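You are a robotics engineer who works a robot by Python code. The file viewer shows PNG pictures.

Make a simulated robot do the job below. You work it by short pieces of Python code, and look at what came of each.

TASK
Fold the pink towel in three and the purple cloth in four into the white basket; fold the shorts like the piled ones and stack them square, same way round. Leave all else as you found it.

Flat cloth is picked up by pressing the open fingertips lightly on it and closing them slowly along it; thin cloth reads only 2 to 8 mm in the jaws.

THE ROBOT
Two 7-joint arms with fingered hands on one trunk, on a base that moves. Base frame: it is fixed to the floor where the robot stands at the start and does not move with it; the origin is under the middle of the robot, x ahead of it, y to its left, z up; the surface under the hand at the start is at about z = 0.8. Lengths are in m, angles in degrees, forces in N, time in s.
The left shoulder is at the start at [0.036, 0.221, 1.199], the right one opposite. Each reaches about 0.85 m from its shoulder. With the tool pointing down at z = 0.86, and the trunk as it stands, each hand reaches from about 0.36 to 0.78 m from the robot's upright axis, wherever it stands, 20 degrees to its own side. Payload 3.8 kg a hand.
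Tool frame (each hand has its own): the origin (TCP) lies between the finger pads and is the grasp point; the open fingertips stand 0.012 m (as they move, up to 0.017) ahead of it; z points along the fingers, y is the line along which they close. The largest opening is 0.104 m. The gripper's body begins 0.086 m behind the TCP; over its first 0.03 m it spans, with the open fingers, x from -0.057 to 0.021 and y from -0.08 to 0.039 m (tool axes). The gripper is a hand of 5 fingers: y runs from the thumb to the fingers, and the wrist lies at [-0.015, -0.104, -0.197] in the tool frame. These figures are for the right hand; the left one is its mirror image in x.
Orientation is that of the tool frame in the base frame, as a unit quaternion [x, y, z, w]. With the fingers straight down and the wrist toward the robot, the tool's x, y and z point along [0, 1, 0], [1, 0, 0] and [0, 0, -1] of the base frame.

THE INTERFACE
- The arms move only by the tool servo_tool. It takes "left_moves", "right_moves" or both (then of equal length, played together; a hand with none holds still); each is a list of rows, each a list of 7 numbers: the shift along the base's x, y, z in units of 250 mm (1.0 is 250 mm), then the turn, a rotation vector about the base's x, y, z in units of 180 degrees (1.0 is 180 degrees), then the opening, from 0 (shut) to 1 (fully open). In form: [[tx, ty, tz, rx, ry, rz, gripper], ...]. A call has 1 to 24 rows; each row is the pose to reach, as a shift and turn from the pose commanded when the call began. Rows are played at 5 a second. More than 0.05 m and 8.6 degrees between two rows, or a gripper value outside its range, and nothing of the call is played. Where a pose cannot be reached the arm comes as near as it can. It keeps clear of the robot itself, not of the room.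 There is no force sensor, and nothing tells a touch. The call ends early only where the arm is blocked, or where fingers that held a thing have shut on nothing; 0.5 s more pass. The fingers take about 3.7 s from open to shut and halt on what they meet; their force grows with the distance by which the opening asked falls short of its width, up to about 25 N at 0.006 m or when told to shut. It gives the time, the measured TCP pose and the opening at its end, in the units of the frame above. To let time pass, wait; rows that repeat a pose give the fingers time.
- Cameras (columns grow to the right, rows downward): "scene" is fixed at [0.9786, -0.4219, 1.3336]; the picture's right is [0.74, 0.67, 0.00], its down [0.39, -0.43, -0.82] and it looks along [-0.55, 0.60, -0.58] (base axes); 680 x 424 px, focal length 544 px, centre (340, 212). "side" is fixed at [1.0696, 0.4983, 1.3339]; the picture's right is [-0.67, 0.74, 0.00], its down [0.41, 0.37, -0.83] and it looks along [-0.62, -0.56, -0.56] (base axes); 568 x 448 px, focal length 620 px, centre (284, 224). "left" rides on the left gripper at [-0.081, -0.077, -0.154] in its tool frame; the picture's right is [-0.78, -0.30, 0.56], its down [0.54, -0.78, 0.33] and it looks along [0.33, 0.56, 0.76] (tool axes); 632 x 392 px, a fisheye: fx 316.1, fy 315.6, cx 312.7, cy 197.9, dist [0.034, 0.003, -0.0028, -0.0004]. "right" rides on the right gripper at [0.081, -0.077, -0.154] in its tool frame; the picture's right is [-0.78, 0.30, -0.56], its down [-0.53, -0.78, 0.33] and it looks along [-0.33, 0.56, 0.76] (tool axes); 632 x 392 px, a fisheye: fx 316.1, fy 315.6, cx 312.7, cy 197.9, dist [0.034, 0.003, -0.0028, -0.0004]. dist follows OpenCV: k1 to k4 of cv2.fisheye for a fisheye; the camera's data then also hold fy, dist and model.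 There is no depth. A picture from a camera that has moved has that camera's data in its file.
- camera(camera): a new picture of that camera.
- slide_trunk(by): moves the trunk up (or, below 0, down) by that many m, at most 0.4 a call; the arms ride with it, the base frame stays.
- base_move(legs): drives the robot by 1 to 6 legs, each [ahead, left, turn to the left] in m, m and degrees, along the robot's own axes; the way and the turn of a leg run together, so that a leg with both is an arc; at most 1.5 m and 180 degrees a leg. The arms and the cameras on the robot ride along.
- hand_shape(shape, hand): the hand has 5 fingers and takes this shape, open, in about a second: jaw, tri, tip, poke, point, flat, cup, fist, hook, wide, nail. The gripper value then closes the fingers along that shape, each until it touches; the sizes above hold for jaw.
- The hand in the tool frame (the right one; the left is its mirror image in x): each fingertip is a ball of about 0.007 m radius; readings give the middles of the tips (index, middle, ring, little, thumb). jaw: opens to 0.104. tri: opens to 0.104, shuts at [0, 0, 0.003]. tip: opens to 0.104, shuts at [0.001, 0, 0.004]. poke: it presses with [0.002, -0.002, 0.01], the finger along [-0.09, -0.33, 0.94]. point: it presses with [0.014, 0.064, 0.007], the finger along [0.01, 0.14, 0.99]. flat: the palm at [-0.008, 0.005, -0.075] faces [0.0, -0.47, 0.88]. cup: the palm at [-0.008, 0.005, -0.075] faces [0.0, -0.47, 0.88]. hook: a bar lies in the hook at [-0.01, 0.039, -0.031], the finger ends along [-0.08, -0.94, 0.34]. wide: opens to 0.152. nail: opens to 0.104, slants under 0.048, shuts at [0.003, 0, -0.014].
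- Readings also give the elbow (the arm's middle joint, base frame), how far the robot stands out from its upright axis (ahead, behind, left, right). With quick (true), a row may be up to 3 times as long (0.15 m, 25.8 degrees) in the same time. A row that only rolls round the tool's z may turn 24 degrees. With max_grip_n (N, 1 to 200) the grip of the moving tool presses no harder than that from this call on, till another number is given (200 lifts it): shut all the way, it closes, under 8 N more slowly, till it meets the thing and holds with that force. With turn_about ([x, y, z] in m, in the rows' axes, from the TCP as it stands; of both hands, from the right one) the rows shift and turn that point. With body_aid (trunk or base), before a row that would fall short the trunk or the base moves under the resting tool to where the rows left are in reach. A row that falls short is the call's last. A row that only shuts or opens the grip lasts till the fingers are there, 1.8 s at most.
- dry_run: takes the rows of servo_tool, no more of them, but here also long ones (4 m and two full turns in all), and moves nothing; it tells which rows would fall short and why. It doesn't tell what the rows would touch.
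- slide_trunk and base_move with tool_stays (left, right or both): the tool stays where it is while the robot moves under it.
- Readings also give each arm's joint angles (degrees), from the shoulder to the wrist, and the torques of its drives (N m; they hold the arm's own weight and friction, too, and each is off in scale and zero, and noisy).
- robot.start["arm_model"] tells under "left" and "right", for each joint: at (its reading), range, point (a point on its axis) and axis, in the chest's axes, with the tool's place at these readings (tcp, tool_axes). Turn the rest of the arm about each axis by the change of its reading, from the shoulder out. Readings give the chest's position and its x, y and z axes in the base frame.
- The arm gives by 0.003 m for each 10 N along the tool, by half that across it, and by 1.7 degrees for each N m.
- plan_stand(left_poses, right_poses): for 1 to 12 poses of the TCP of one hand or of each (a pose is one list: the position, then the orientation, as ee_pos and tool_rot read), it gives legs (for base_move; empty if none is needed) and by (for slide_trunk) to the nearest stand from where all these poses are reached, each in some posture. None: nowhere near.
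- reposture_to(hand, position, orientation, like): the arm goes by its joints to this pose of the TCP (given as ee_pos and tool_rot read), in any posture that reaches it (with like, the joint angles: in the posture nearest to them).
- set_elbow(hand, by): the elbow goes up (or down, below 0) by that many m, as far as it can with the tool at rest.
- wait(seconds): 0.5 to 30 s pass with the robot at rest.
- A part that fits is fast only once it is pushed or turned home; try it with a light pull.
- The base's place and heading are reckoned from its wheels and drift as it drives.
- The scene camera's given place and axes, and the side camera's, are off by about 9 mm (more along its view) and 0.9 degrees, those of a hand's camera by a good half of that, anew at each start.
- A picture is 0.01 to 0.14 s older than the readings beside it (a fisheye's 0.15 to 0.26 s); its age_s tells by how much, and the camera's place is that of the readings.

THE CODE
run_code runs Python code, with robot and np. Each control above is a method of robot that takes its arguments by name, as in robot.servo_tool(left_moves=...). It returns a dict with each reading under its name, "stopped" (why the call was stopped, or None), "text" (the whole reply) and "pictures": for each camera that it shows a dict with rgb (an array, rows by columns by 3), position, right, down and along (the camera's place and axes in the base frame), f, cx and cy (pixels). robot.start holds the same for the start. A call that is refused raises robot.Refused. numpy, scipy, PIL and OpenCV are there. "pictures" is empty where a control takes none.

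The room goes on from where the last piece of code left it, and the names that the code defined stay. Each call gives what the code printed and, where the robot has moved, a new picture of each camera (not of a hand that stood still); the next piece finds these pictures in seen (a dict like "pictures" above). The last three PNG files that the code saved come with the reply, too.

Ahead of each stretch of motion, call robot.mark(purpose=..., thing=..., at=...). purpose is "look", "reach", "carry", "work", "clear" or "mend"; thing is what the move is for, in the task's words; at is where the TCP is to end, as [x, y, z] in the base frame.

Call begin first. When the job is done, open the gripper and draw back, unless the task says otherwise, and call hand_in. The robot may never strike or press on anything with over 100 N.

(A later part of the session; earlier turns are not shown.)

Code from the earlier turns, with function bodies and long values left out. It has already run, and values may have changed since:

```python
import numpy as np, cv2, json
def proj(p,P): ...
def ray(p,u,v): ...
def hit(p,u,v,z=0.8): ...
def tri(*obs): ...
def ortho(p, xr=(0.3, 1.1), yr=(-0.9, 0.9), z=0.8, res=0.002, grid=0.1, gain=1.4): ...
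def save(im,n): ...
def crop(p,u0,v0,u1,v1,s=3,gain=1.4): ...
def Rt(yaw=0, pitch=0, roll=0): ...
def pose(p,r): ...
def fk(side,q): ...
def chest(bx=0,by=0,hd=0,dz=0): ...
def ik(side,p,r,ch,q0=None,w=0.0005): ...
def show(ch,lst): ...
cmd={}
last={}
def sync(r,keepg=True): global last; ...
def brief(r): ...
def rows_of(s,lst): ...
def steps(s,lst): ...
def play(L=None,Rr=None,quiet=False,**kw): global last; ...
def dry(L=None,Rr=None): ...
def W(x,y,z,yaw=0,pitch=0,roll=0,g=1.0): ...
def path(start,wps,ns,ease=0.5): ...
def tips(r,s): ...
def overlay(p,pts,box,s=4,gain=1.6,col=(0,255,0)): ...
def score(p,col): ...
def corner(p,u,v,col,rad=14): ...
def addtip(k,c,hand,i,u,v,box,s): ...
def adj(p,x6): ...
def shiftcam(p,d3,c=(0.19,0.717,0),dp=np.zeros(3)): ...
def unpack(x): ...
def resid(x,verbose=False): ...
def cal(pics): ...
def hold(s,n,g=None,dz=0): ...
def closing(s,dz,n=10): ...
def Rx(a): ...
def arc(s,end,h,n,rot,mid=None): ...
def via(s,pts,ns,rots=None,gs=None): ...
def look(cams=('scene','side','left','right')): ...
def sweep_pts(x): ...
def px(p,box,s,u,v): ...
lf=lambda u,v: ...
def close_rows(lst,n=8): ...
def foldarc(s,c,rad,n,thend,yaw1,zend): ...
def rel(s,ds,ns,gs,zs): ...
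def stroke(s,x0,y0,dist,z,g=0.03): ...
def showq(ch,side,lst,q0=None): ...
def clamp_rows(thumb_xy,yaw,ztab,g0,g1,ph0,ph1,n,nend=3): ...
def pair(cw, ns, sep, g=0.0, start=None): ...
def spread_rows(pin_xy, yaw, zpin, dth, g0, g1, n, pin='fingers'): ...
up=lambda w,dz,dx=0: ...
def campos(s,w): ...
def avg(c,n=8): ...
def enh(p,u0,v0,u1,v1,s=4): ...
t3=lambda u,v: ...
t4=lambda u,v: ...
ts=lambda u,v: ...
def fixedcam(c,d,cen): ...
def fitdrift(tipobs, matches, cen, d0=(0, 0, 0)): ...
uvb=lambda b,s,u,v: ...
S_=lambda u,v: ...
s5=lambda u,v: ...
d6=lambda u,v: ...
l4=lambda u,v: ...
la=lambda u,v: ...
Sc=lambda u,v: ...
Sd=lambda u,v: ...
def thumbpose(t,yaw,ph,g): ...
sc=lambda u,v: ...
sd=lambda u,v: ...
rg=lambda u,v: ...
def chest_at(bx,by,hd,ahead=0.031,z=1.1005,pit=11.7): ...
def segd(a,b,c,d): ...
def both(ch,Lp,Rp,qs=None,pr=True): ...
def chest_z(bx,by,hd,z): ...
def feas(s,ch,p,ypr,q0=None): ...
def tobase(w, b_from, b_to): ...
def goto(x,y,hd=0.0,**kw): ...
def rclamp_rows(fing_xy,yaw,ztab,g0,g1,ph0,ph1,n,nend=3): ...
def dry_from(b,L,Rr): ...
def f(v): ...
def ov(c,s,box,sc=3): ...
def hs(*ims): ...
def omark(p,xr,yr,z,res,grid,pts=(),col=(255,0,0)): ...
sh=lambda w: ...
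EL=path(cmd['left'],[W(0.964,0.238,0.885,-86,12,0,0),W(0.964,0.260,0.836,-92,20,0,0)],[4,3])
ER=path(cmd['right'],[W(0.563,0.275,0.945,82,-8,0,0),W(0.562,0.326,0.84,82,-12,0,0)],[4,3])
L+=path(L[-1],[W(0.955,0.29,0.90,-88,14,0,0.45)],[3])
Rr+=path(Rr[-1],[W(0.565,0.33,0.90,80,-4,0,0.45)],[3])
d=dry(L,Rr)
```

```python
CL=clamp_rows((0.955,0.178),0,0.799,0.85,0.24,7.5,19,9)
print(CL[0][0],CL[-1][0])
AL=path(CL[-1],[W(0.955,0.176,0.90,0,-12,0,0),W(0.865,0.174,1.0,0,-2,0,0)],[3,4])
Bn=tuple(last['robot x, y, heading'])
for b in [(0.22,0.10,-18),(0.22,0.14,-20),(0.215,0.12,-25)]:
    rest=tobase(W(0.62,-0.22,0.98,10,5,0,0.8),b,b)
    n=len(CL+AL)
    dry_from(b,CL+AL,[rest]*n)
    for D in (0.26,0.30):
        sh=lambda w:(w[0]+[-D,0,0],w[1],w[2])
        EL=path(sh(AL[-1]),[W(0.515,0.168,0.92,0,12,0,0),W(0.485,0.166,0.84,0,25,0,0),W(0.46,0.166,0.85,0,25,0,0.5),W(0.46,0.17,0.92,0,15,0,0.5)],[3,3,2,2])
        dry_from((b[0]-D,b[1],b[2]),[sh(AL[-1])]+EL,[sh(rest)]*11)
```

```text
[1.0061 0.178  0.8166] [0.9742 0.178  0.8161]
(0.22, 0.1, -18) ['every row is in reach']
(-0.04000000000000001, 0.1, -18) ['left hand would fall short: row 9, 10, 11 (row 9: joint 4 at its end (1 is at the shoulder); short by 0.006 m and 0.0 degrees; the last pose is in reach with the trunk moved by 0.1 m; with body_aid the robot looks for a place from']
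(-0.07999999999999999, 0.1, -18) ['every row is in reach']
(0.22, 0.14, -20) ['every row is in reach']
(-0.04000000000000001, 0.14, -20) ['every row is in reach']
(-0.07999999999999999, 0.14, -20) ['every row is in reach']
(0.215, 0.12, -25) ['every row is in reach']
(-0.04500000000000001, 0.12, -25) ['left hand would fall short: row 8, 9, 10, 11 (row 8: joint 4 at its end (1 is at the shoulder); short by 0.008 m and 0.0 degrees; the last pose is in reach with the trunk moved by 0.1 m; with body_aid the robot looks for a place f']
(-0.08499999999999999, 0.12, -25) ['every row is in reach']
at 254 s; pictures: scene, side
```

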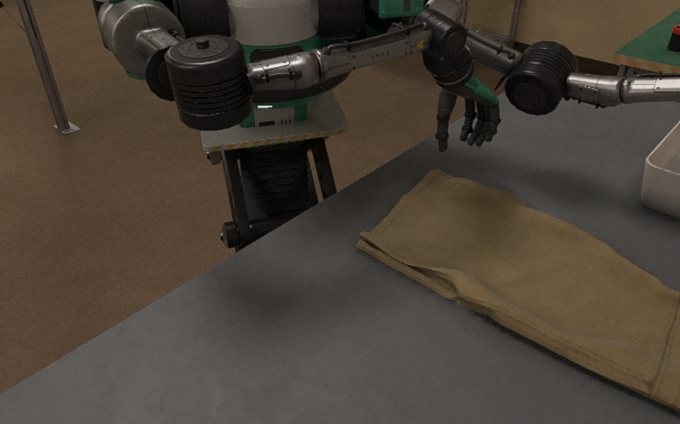

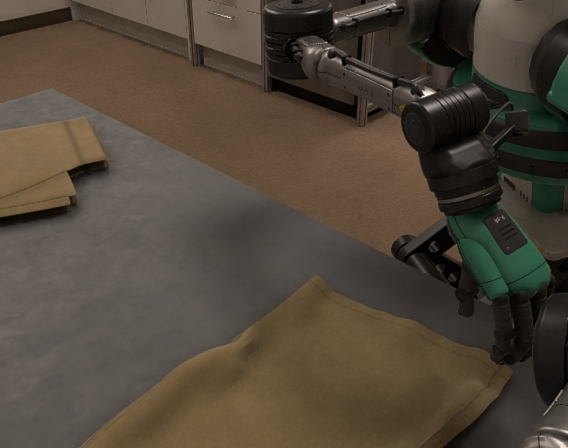

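```python
B1=(0.218,0.15,-20); Bn=tuple(last['robot x, y, heading'])
preL=tobase(W(0.985,0.178,0.915,0,-2,0,0.85),B1,Bn); preR=tobase(W(0.66,-0.17,0.97,5,5,0,0.8),B1,Bn)
print(preL[0],preR[0])
L=path(cmd['left'],[preL],[14],0.3); Rr=path(cmd['right'],[preR],[14],0.3)
print(steps('left',L),steps('right',Rr))
d=dry(L,Rr)
if 'every row' in d['text']:
    robot.mark(purpose='reach',thing='shorts',at=[1.005,0.178,0.817])
    r=play(L,Rr); r=goto(*B1)
    P=look()
    a=ortho(P['left'],(0.5,1.08),(-0.05,0.45),0.817,0.0008,0.05); b=ortho(P['right'],(0.5,1.08),(-0.05,0.45),0.817,0.0008,0.05)
    save(hs(a,b),'a')
```

```text
[0.9545 0.0893 0.915 ] [ 0.5596 -0.1766  0.97  ]
(np.float64(0.01677697448512805), np.float64(6.373556293596075)) (np.float64(0.0426452900152718), np.float64(7.367725736648438))
every row is in reach
left fingertips at the last pose, as now bent (base frame): [[0.983, 0.076, 0.91], [0.987, 0.092, 0.91], [0.991, 0.108, 0.914], [0.997, 0.122, 0.927], [0.924, 0.095, 0.913]]
right fingertips at the last pose, as now bent (base frame): [[0.59, -0.176, 0.968], [0.588, -0.193, 0.968], [0.586, -0.209, 0.972], [0.585, -0.225, 0.985], [0.529, -0.174, 0.964]]
t 257.8 stopped None base [0.2009, 0.2346, -33.0] chest [0.2226, 0.2181, 1.1026]
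  left [0.9542, 0.0884, 0.9146] err mm [-0.3 -0.9 -0.4] rot err 0.2 w 0.0901 q [71.6, 21.3, -22.8, 66.3, 17.4, -88.0, 27.8] tq [17.41, 0.89, 3.14, 6.25, -0.35, 0.78, -0.02]
  right [0.5592, -0.1771, 0.9707] err mm [-0.4 -0.5  0.7] rot err 0.2 w 0.0836 q [104.4, 63.7, -81.8, 120.6, 72.7, -63.6, 36.6] tq [11.58, 0.22, 8.99, -1.3, -0.42, 0.82, 0.11]
t 259.4 stopped None base [0.2152, 0.1469, -19.4] chest [0.2432, 0.1389, 1.1029]
  left [0.9856, 0.1816, 0.9147] err mm [0. 0. 0.] rot err 0.0 w 0.0901 q [71.6, 21.3, -22.8, 66.3, 17.5, -88.0, 27.7] tq [17.47, 1.48, 3.26, 6.06, -0.34, 0.56, 0.0]
  right [0.6623, -0.1686, 0.9695] err mm [0. 0. 0.] rot err 0.0 w 0.0836 q [104.3, 63.8, -81.8, 120.6, 72.4, -63.4, 36.6] tq [12.6, 0.25, 9.49, -0.99, -0.33, 0.87, 0.03]
at 259 s; pictures: scene, right, left, side, a.png
```

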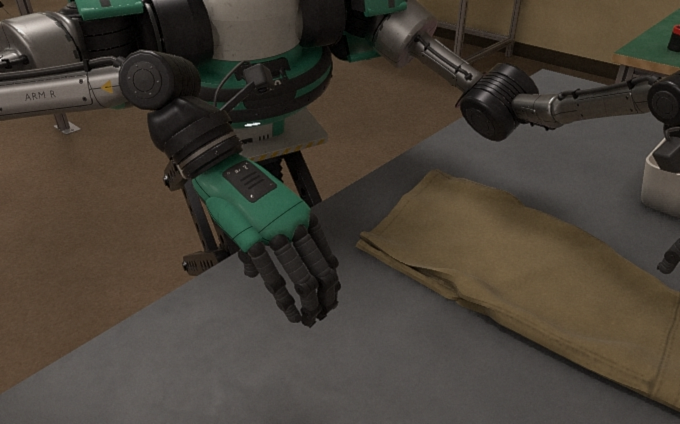

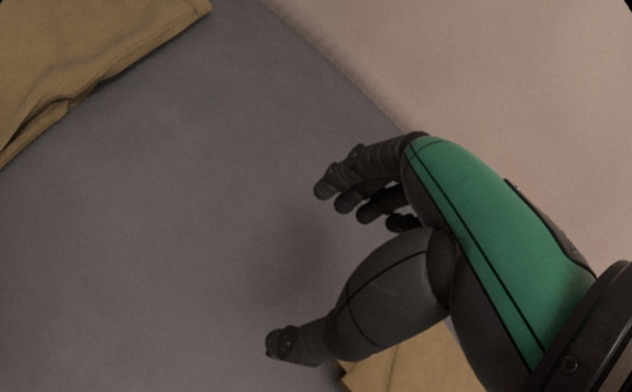

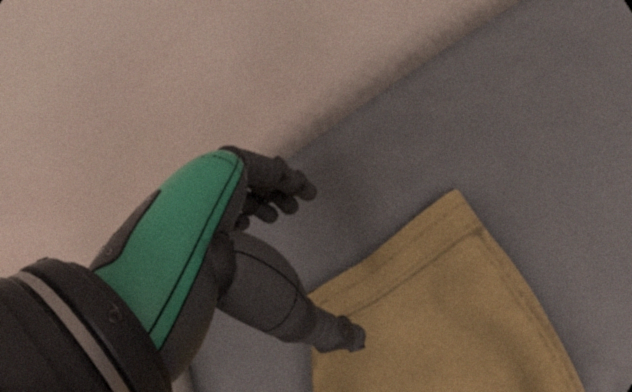

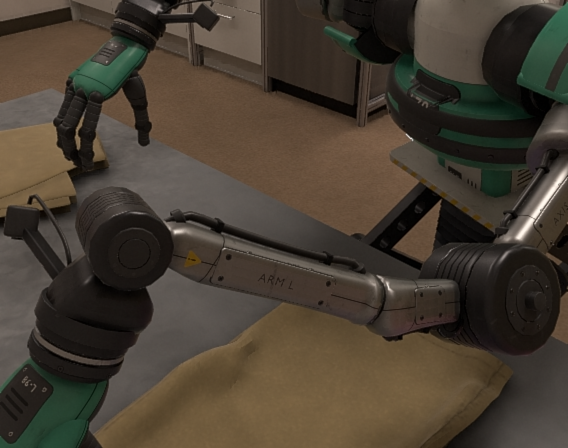

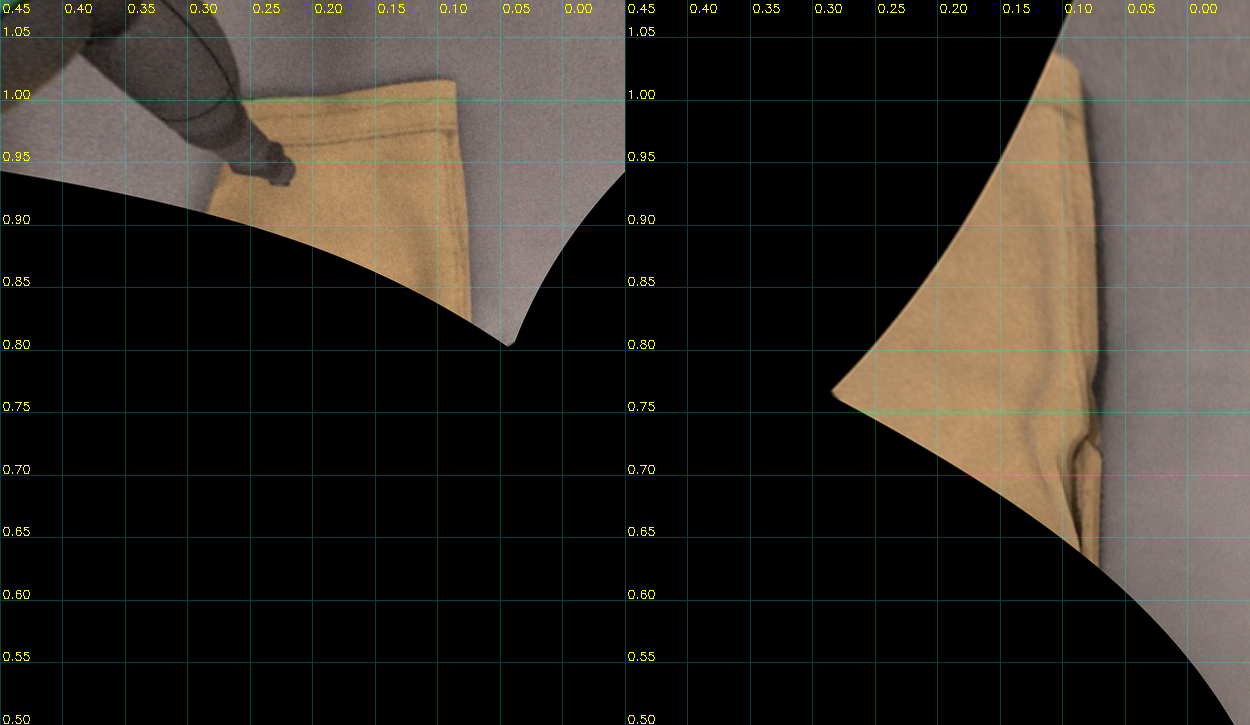

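```python
CL=clamp_rows((0.957,0.168),3,0.7982,0.85,0.24,6.5,18,9)
L=path(cmd['left'],[up(CL[0],0.025),CL[0]],[3,2])
d=dry(L+CL,None)
tq0=np.array(last['left_joint torques'])
r=play(L,None); print((np.array(r['left_joint torques'])-tq0).round(2),tips(r,'left').round(4))
P=look()
save(enh(P['left'],220,100,520,392,3),'a')
```

```text
every row is in reach
left fingertips at the last pose, as now bent (base frame): [[1.023, 0.166, 0.796], [1.023, 0.183, 0.796], [1.023, 0.2, 0.8], [1.025, 0.214, 0.814], [0.926, 0.167, 0.828]]
t 260.9 stopped None base [0.215, 0.1473, -19.5] chest [0.2421, 0.1399, 1.1028]
  left [1.0076, 0.1714, 0.8176] err mm [-0.5  0.7  2.6] rot err 0.5 w 0.0897 q [73.1, 15.2, -24.5, 45.1, 14.5, -74.6, 28.8] tq [15.58, 1.19, 1.83, 5.97, -0.11, 0.34, 0.05]
  right [0.6608, -0.1675, 0.9703] err mm [-1.5  1.1  0.8] rot err 0.1 w 0.0836 q [104.3, 63.8, -81.9, 120.6, 72.4, -63.4, 36.6] tq [12.14, -0.04, 9.04, -1.08, -0.45, 0.84, 0.09]
[-1.89 -0.29 -1.43 -0.09  0.23 -0.22  0.05] [[1.0579 0.1683 0.8074]
 [1.0573 0.1845 0.8084]
 [1.0567 0.202  0.8125]
 [1.0555 0.216  0.827 ]
 [0.9545 0.169  0.8202]]
at 261 s; pictures: scene, left, side, a.png
```

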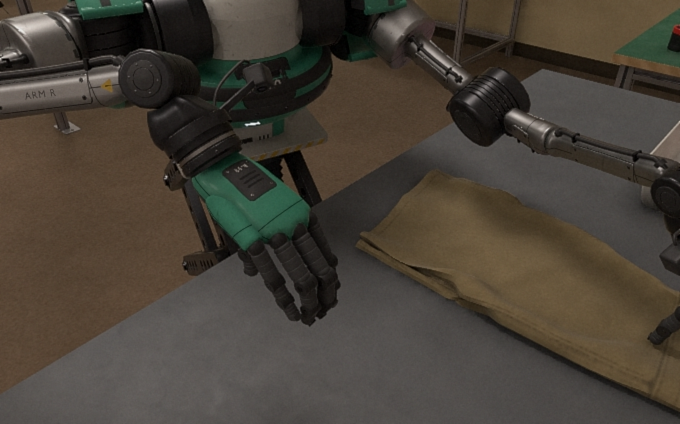

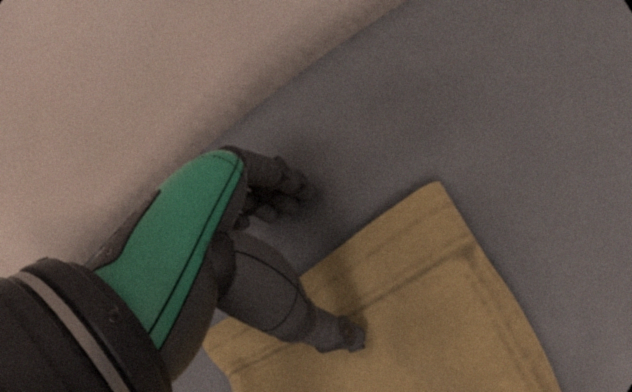

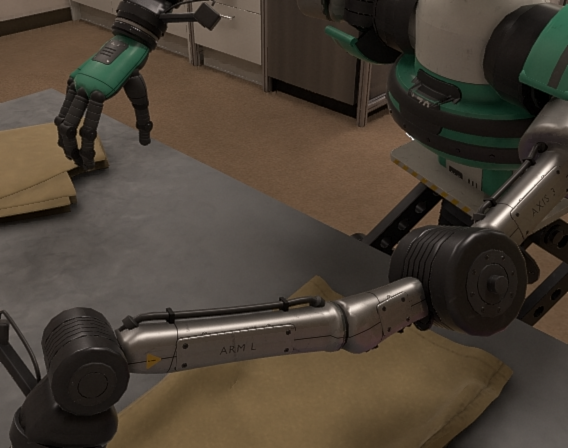

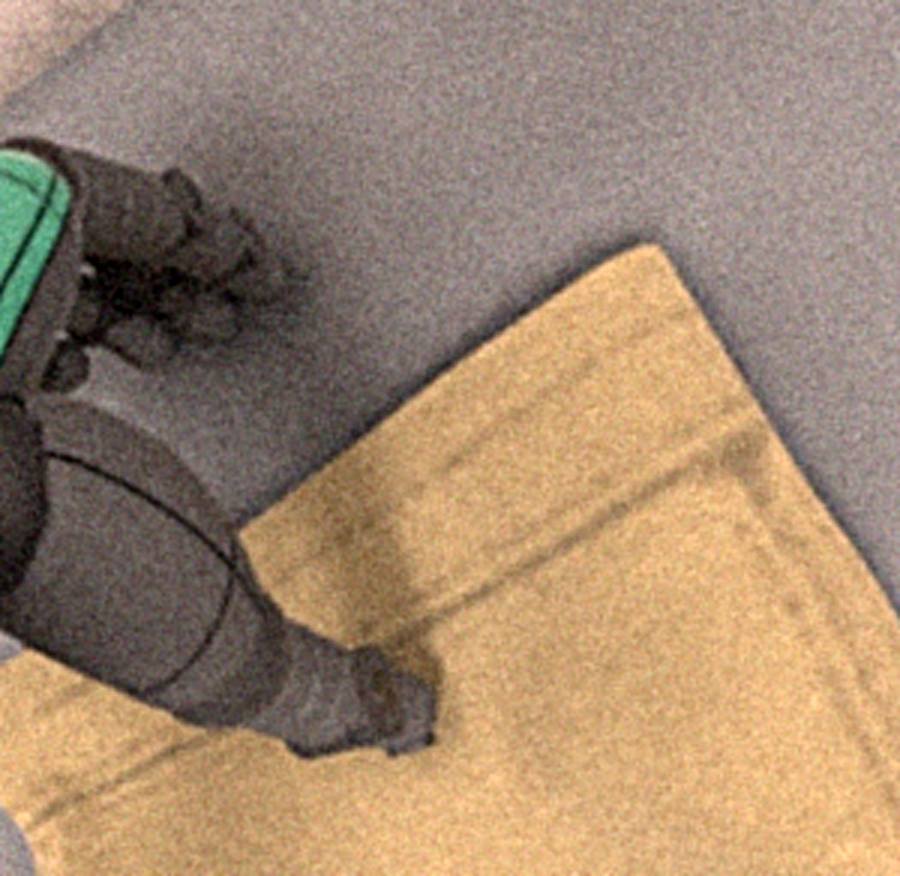

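```python
CL=clamp_rows((0.956,0.168),3,0.7988,0.85,0.24,5.2,16,9)
r=play(CL,None,max_grip_n=18)
P=look(('left','scene'))
a=enh(P['left'],220,100,520,392,2.5)
robot.mark(purpose='work',thing='shorts',at=[0.865,0.168,1.0])
r=play(path(cmd['left'],[W(0.962,0.168,0.875,3,-14,0,0)],[3]),None)
P=look()
save(hs(a,enh(P['left'],220,100,520,392,2.5)),'a'); save(enh(P['scene'],480,220,680,424,5),'b'); save(enh(P['right'],0,0,300,200,4),'c')
```

```text
t 264.6 stopped None base [0.215, 0.1472, -19.5] chest [0.2426, 0.1399, 1.1028]
  left [0.9746, 0.1695, 0.8163] err mm [-0.8  0.5  1.3] rot err 0.2 w 0.011 q [74.4, 14.5, -22.8, 44.0, 18.0, -83.9, 26.8] tq [16.71, 0.51, 1.97, 5.75, -0.12, 0.08, 0.01]
  right [0.6612, -0.1675, 0.9701] err mm [-1.1  1.1  0.6] rot err 0.1 w 0.0836 q [104.3, 63.8, -81.8, 120.6, 72.4, -63.4, 36.6] tq [12.2, 0.01, 9.22, -1.1, -0.43, 0.83, 0.11]
t 266.2 stopped None base [0.215, 0.1472, -19.5] chest [0.2427, 0.14, 1.1025]
  left [0.9616, 0.1685, 0.8746] err mm [-0.4  0.5 -0.4] rot err 0.1 w 0.0084 q [73.6, 16.6, -21.9, 56.6, 17.8, -93.1, 28.7] tq [18.35, 0.34, 2.7, 6.49, -0.29, 0.64, 0.08]
  right [0.6617, -0.1675, 0.9701] err mm [-0.6  1.1  0.6] rot err 0.1 w 0.0836 q [104.3, 63.8, -81.8, 120.6, 72.4, -63.4, 36.6] tq [12.45, -0.09, 9.05, -0.89, -0.45, 0.87, 0.09]
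at 266 s; pictures: scene, left, side, a.png, b.png, c.png
```

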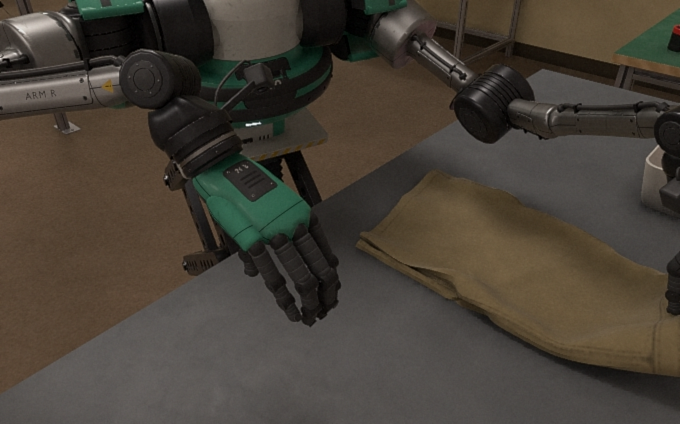

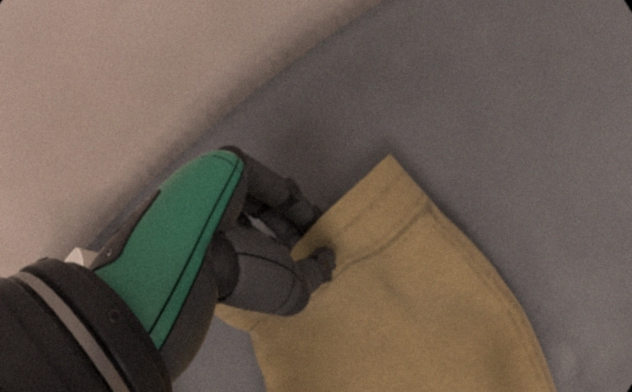

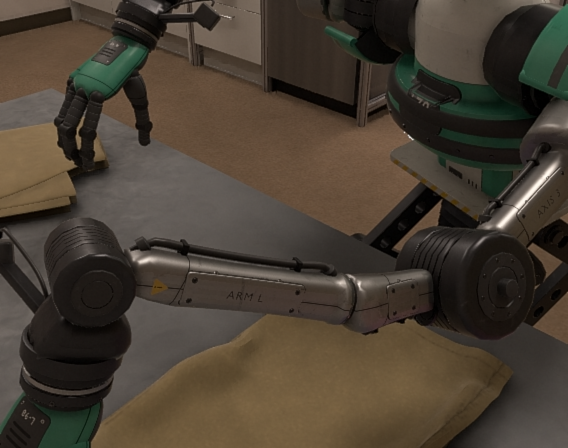

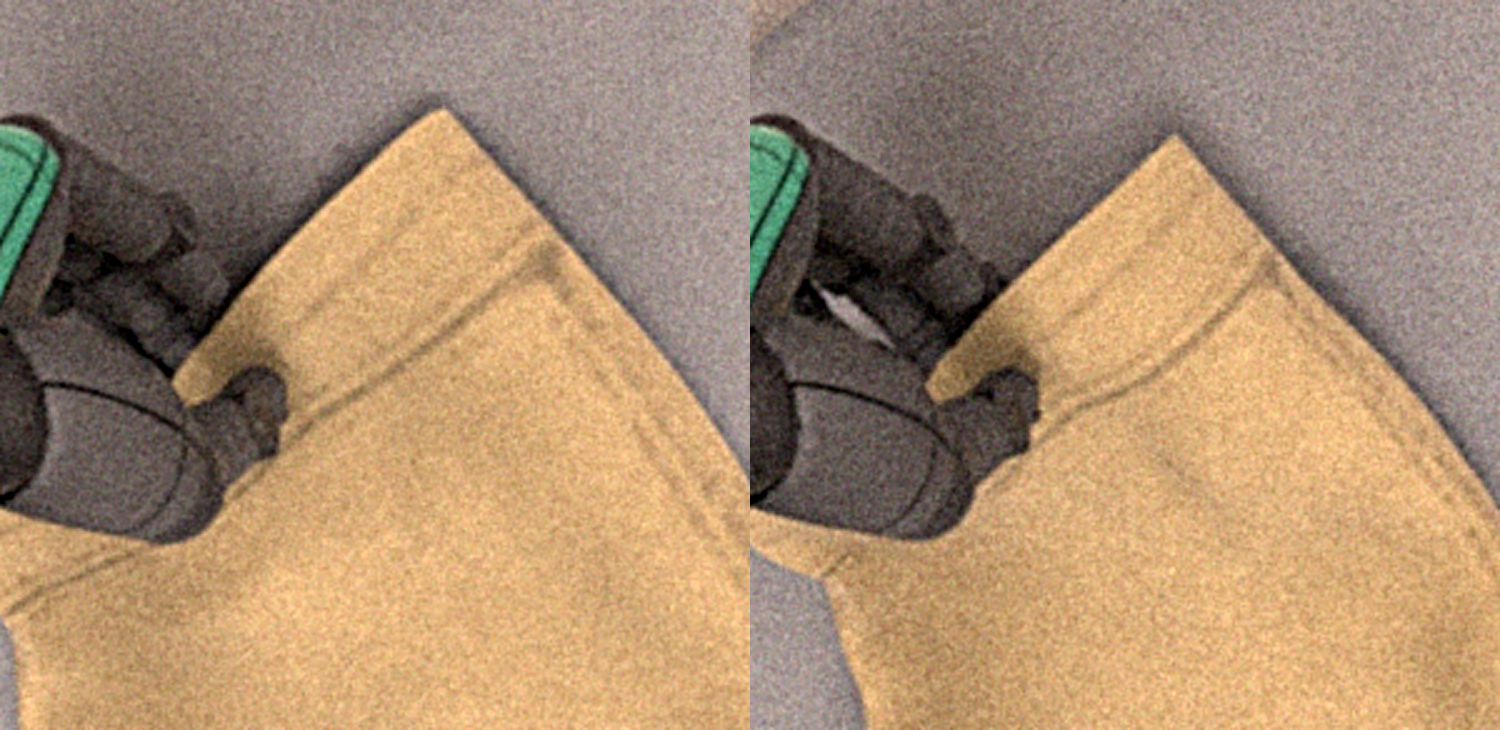

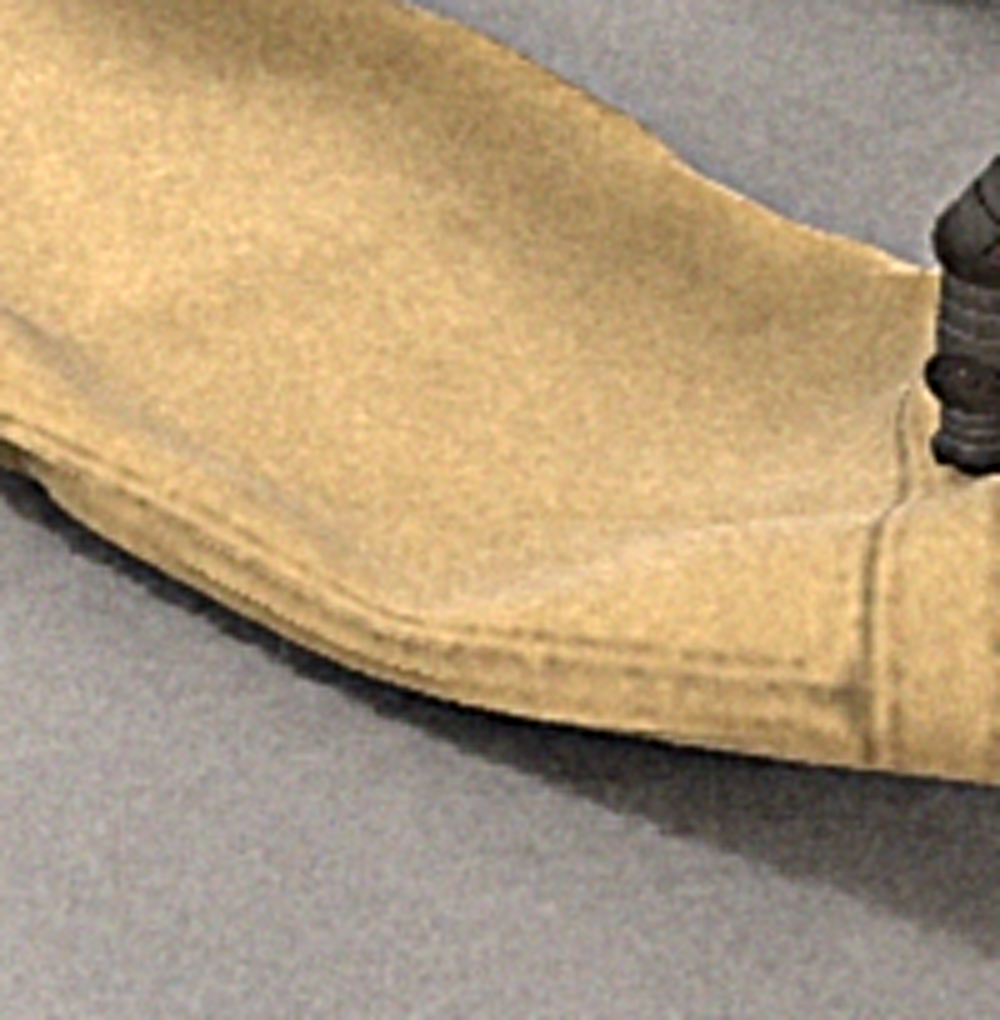

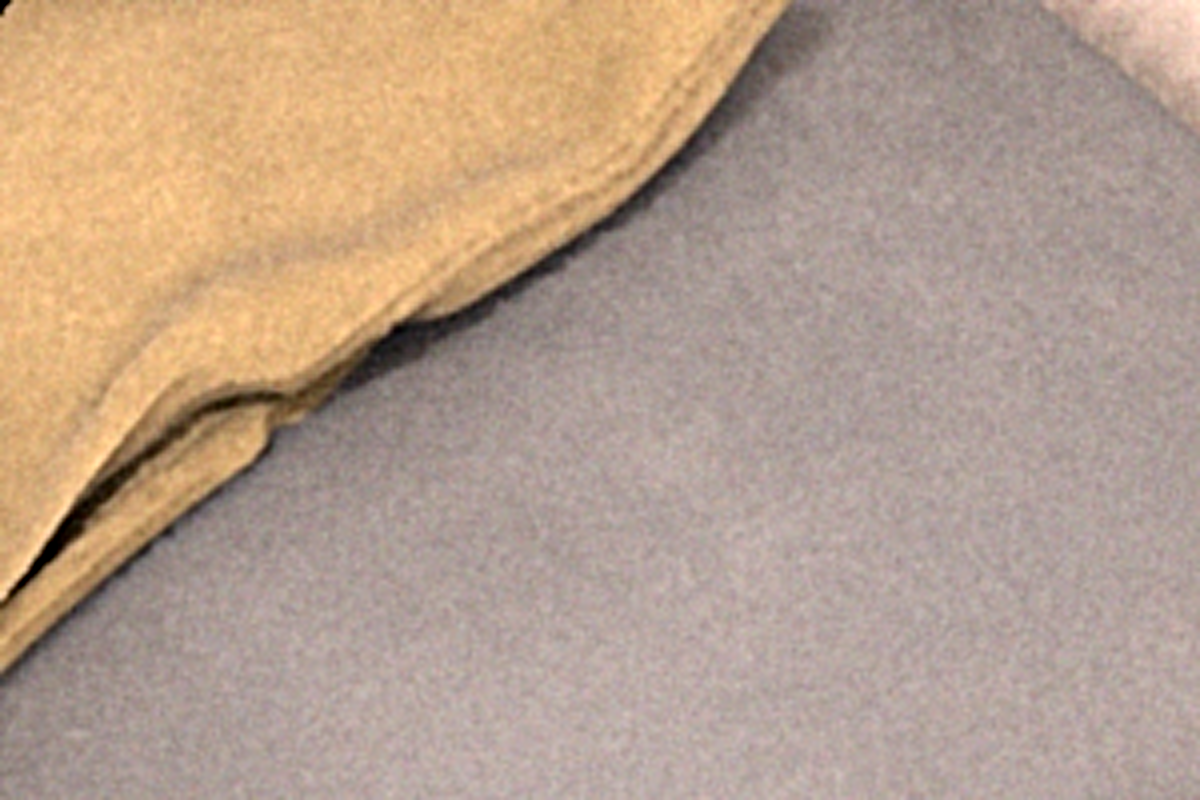

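```python
r=play(path(cmd['left'],[W(0.925,0.168,0.95,2,-8,0,0),W(0.862,0.167,1.0,1,0,0,0)],[3,2]),None)
if r['left_width']>0.004:
    b=last['robot x, y, heading']; r=goto(b[0]-0.275,b[1],b[2])
P=look()
a=ortho(P['scene'],(0.38,0.88),(-0.05,0.45),0.812,0.0008,0.05); b=ortho(P['side'],(0.38,0.88),(-0.05,0.45),0.812,0.0008,0.05)
save(hs(a,b),'a'); save(enh(P['scene'],320,60,680,400,3),'b')
```

```text
t 267.8 stopped None base [0.215, 0.1472, -19.5] chest [0.2426, 0.14, 1.1027]
  left [0.8617, 0.1674, 0.9994] err mm [-0.3  0.4 -0.6] rot err 0.3 w 0.008 q [65.9, 23.7, -20.9, 100.4, 17.6, -113.4, 36.7] tq [15.28, 0.99, 3.89, 4.5, -0.4, 0.66, -0.01]
  right [0.6616, -0.1676, 0.97] err mm [-0.7  1.   0.5] rot err 0.1 w 0.0836 q [104.3, 63.8, -81.9, 120.6, 72.4, -63.4, 36.6] tq [12.58, -0.41, 8.75, -0.78, -0.54, 0.82, 0.11]
t 270.2 stopped None base [-0.0607, 0.1507, -20.0] chest [-0.0334, 0.1399, 1.103]
  left [0.586, 0.164, 1.0005] err mm [0. 0. 0.] rot err 0.0 w 0.008 q [66.1, 23.6, -20.8, 100.1, 17.7, -113.5, 36.6] tq [14.51, 1.03, 3.75, 4.57, -0.5, 0.78, 0.01]
  right [0.3843, -0.1697, 0.9706] err mm [0. 0. 0.] rot err 0.0 w 0.0836 q [104.3, 63.8, -81.9, 120.6, 72.4, -63.4, 36.6] tq [11.82, 0.0, 8.89, -1.13, -0.54, 0.89, 0.07]
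at 270 s; pictures: scene, right, left, side, a.png, b.png
```

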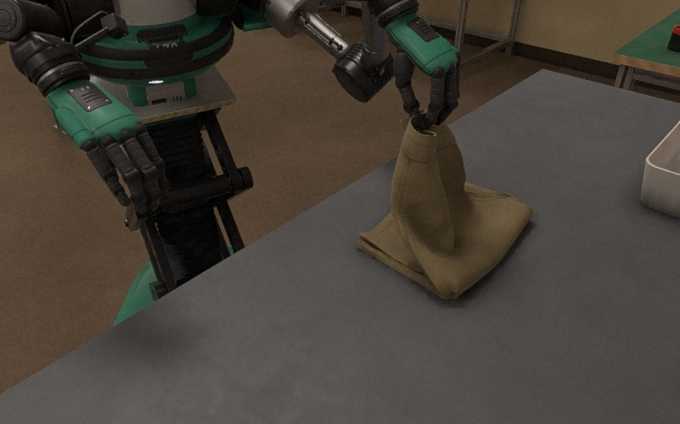

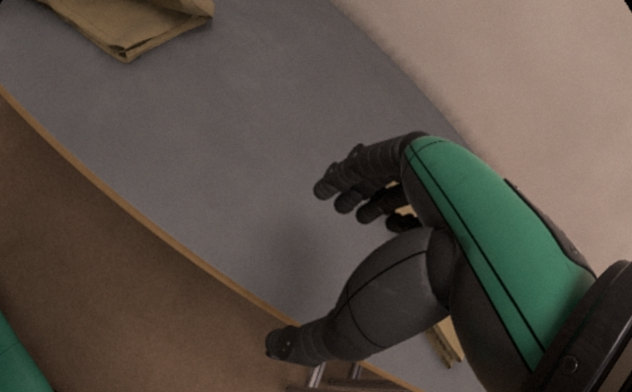

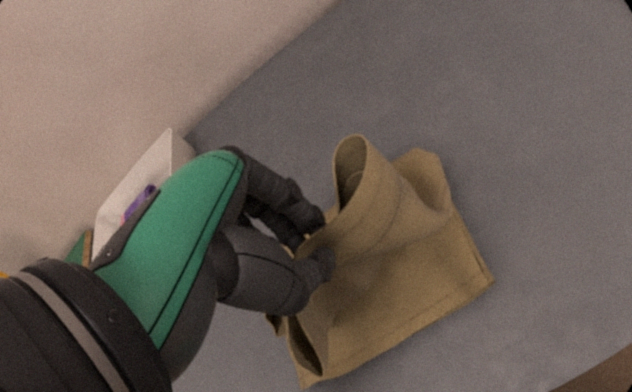

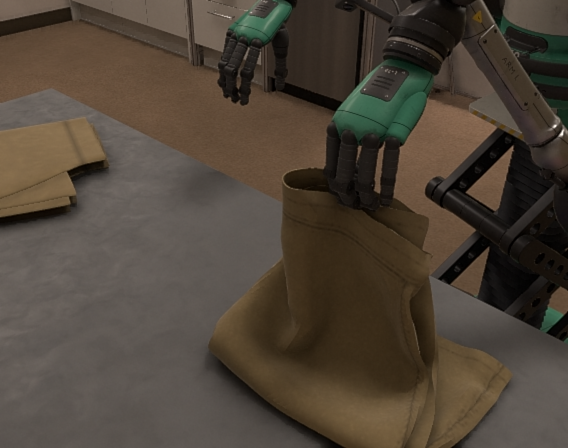

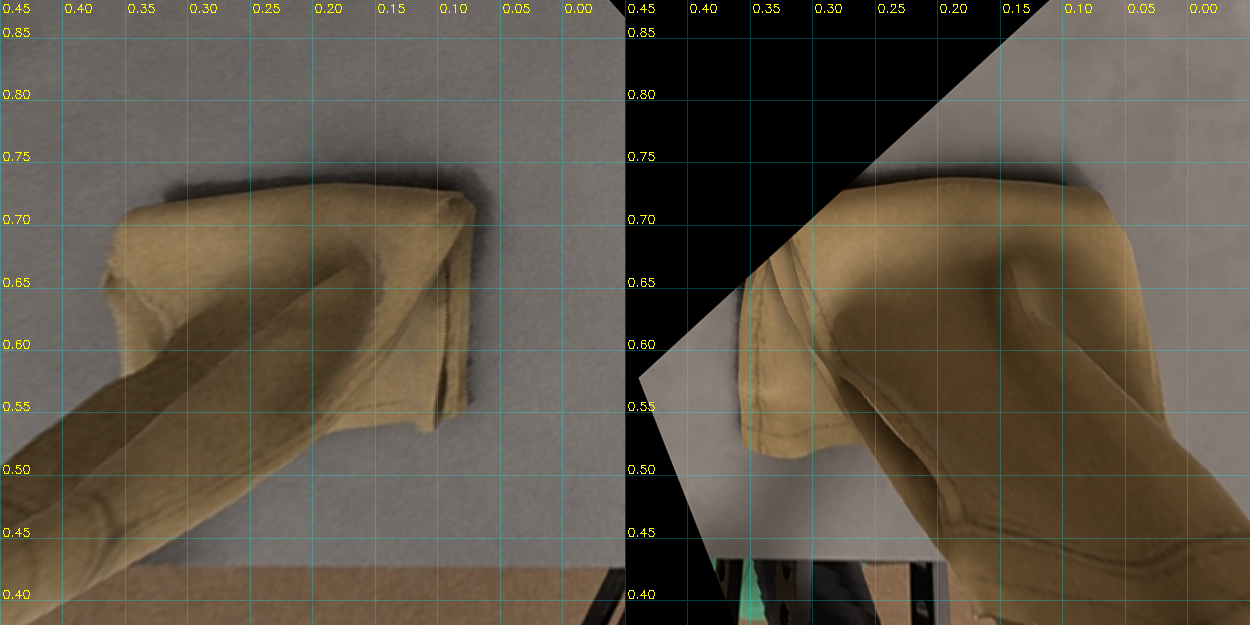

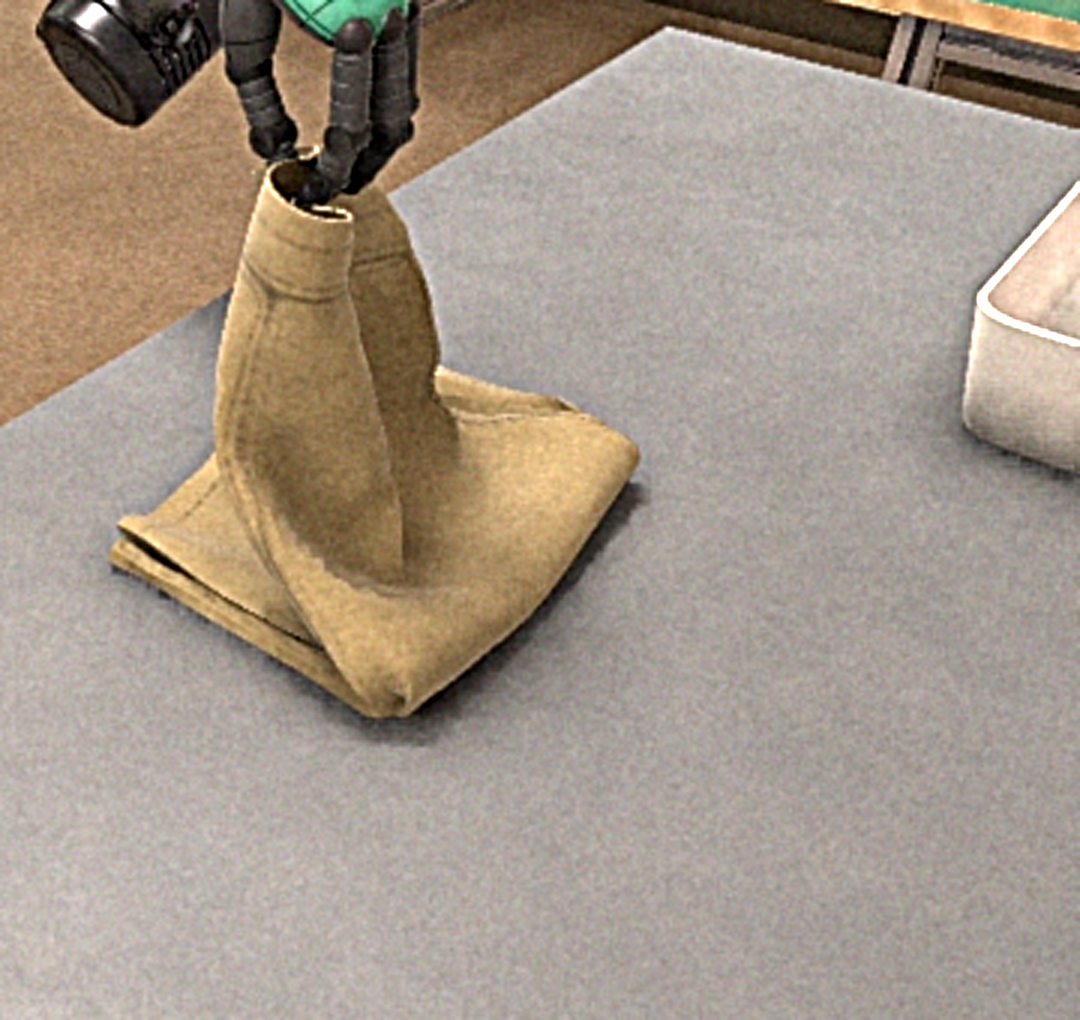

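```python
a=ortho(P['left'],(0.38,0.88),(-0.05,0.45),0.814,0.0006,0.05); save(a,'a')
print(hit(P['left'],494,279,0.808),hit(P['left'],441,157,0.82),hit(P['left'],303,388,0.815))
save(enh(P['side'],190,140,520,448,3),'b')
```

```text
[0.5504 0.0786 0.808 ] [0.702  0.0589 0.82  ] [0.5227 0.3398 0.815 ]
at 270 s; pictures: a.png, b.png
```

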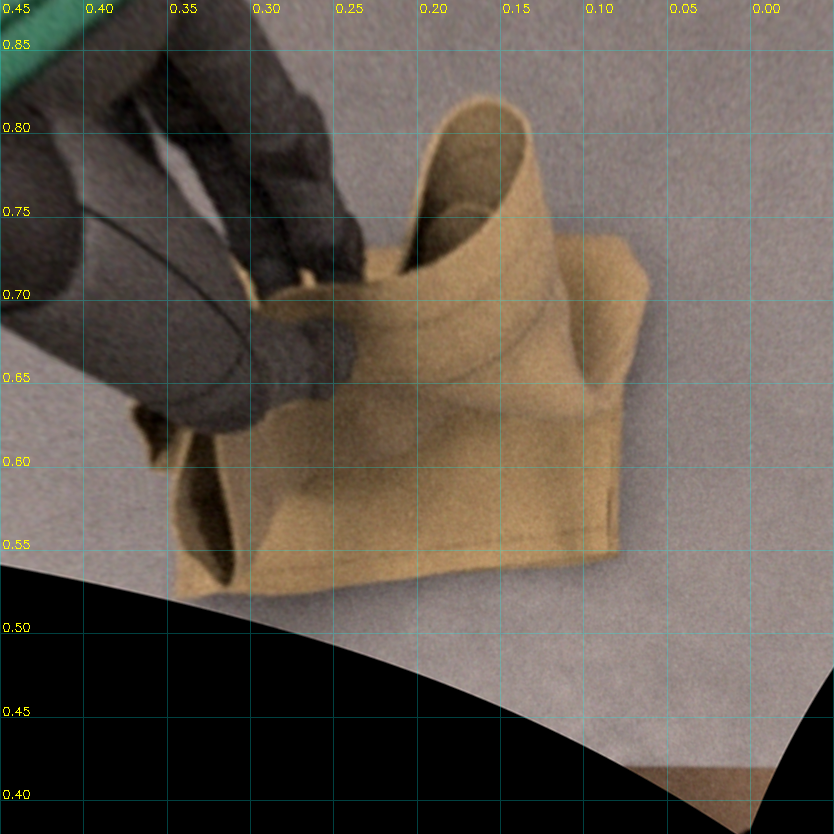

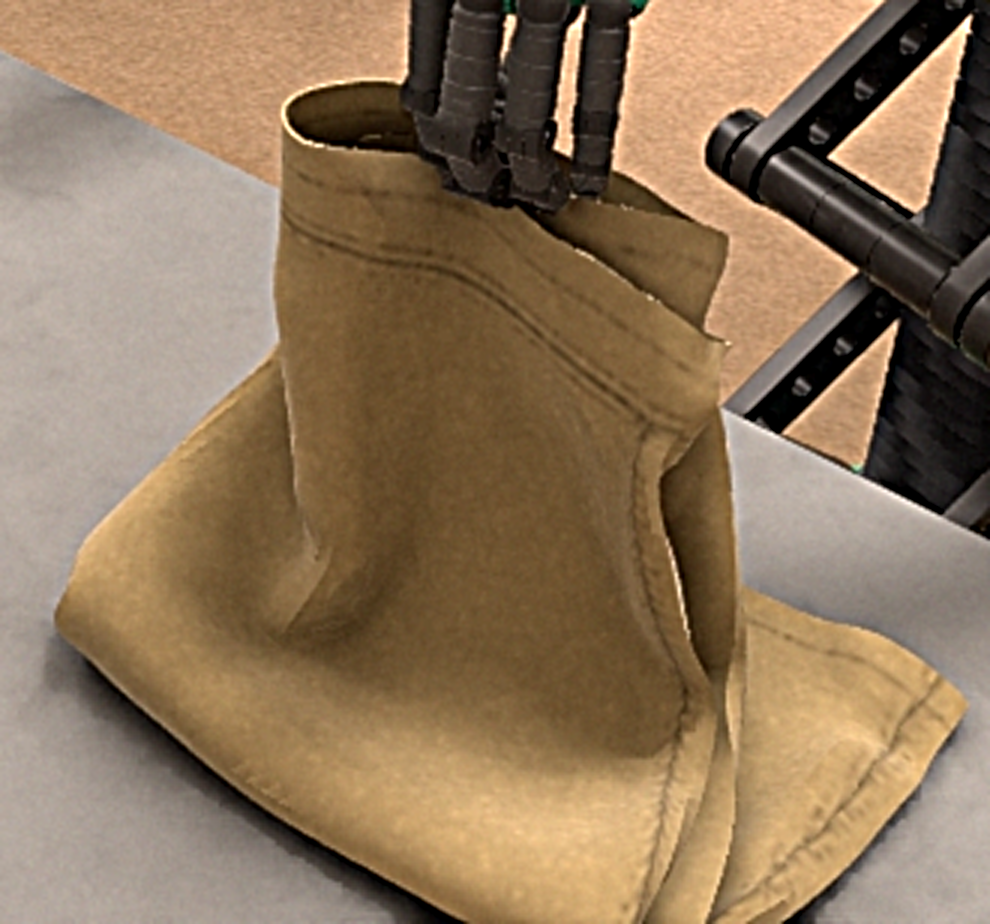

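```python
save(enh(P['left'],240,120,400,392,5),'a')
for nm,ob in [('near tube corner',[(P['left'],319,374),(P['side'],432.5,219)]),('far tube corner',[(P['left'],276,336),(P['side'],432.5,254)]),('loop',[(P['left'],356,135),(P['side'],284,178),(P['scene'],411,124)])]:
    print(nm,tri(*ob))
```

```text
near tube corner (array([0.5206, 0.222 , 0.9569]), array([0.0056, 0.0056]))
far tube corner (array([0.5647, 0.2536, 0.9496]), array([0.0021, 0.0021]))
loop (array([0.626 , 0.1048, 1.0223]), array([0.003 , 0.0112, 0.0112]))
at 270 s; pictures: a.png
```

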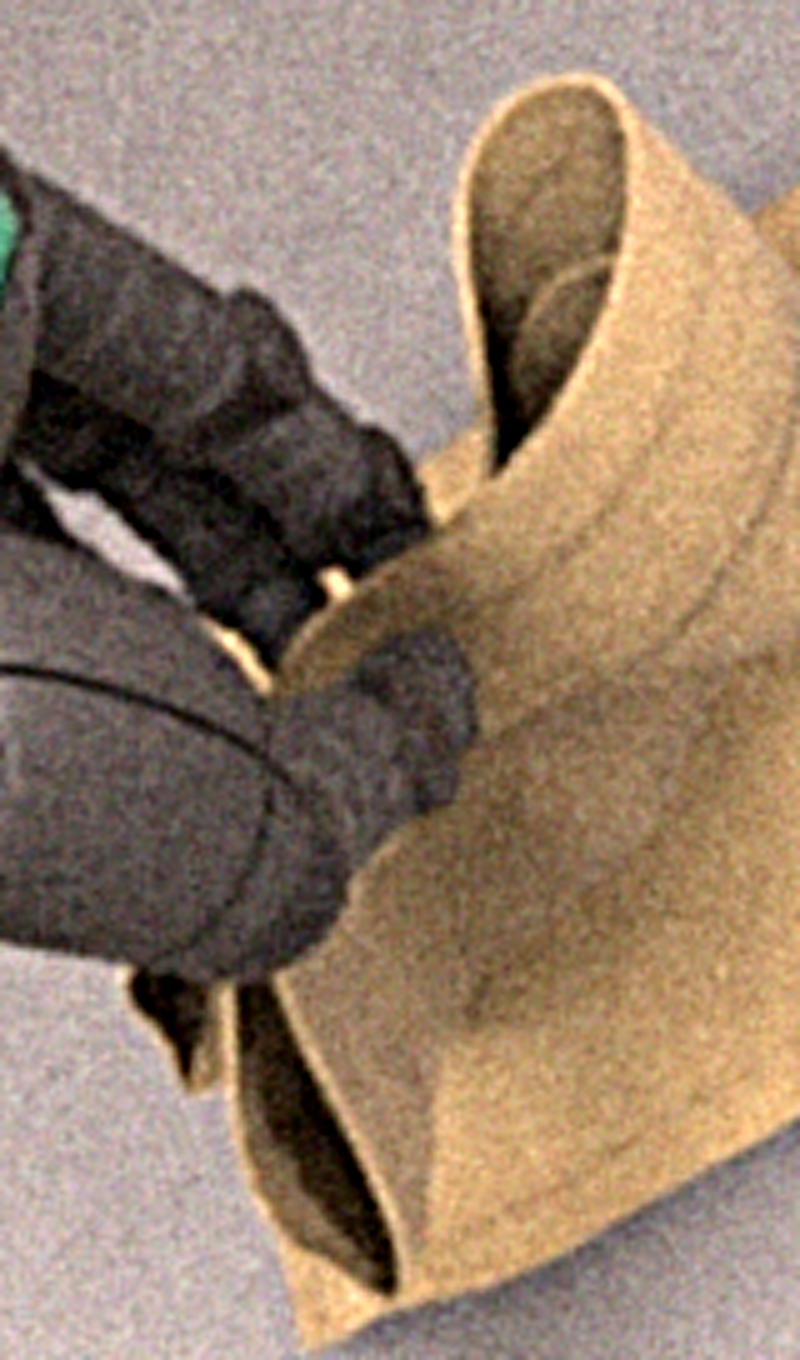

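```python
L1=path(cmd['left'],[W(0.508,0.185,0.925,-20,14,16,0)],[6])
L2=path(L1[-1],[W(0.478,0.164,0.836,-12,24,12,0)],[4])
d=dry(L1+L2,None)
if 'every row' in d['text']:
    robot.mark(purpose='work',thing='shorts',at=[0.478,0.164,0.836])
    r=play(L1,None)
    P=look()
    save(enh(P['side'],190,140,568,448,3),'a'); save(enh(P['scene'],320,100,600,330,4),'b'); save(enh(P['left'],200,80,560,392,3),'c')
```

```text
every row is in reach
left fingertips at the last pose, as now bent (base frame): [[0.49, 0.157, 0.836], [0.49, 0.174, 0.839], [0.487, 0.191, 0.843], [0.486, 0.204, 0.858], [0.477, 0.163, 0.834]]
t 274.0 stopped None base [-0.0602, 0.1507, -20.0] chest [-0.0319, 0.1397, 1.1027]
  left [0.5087, 0.185, 0.9241] err mm [ 0.7  0.  -0.9] rot err 0.2 w 0.0076 q [39.8, 39.5, -24.7, 132.0, 11.7, -99.3, 31.1] tq [10.12, 2.87, 4.87, 4.04, -0.82, 0.52, 0.03]
  right [0.3855, -0.1699, 0.9701] err mm [ 1.2 -0.2 -0.5] rot err 0.0 w 0.0836 q [104.3, 63.8, -81.9, 120.6, 72.4, -63.4, 36.6] tq [12.95, -0.48, 9.12, -0.9, -0.55, 0.79, 0.09]
at 274 s; pictures: scene, left, side, a.png, b.png, c.png
```

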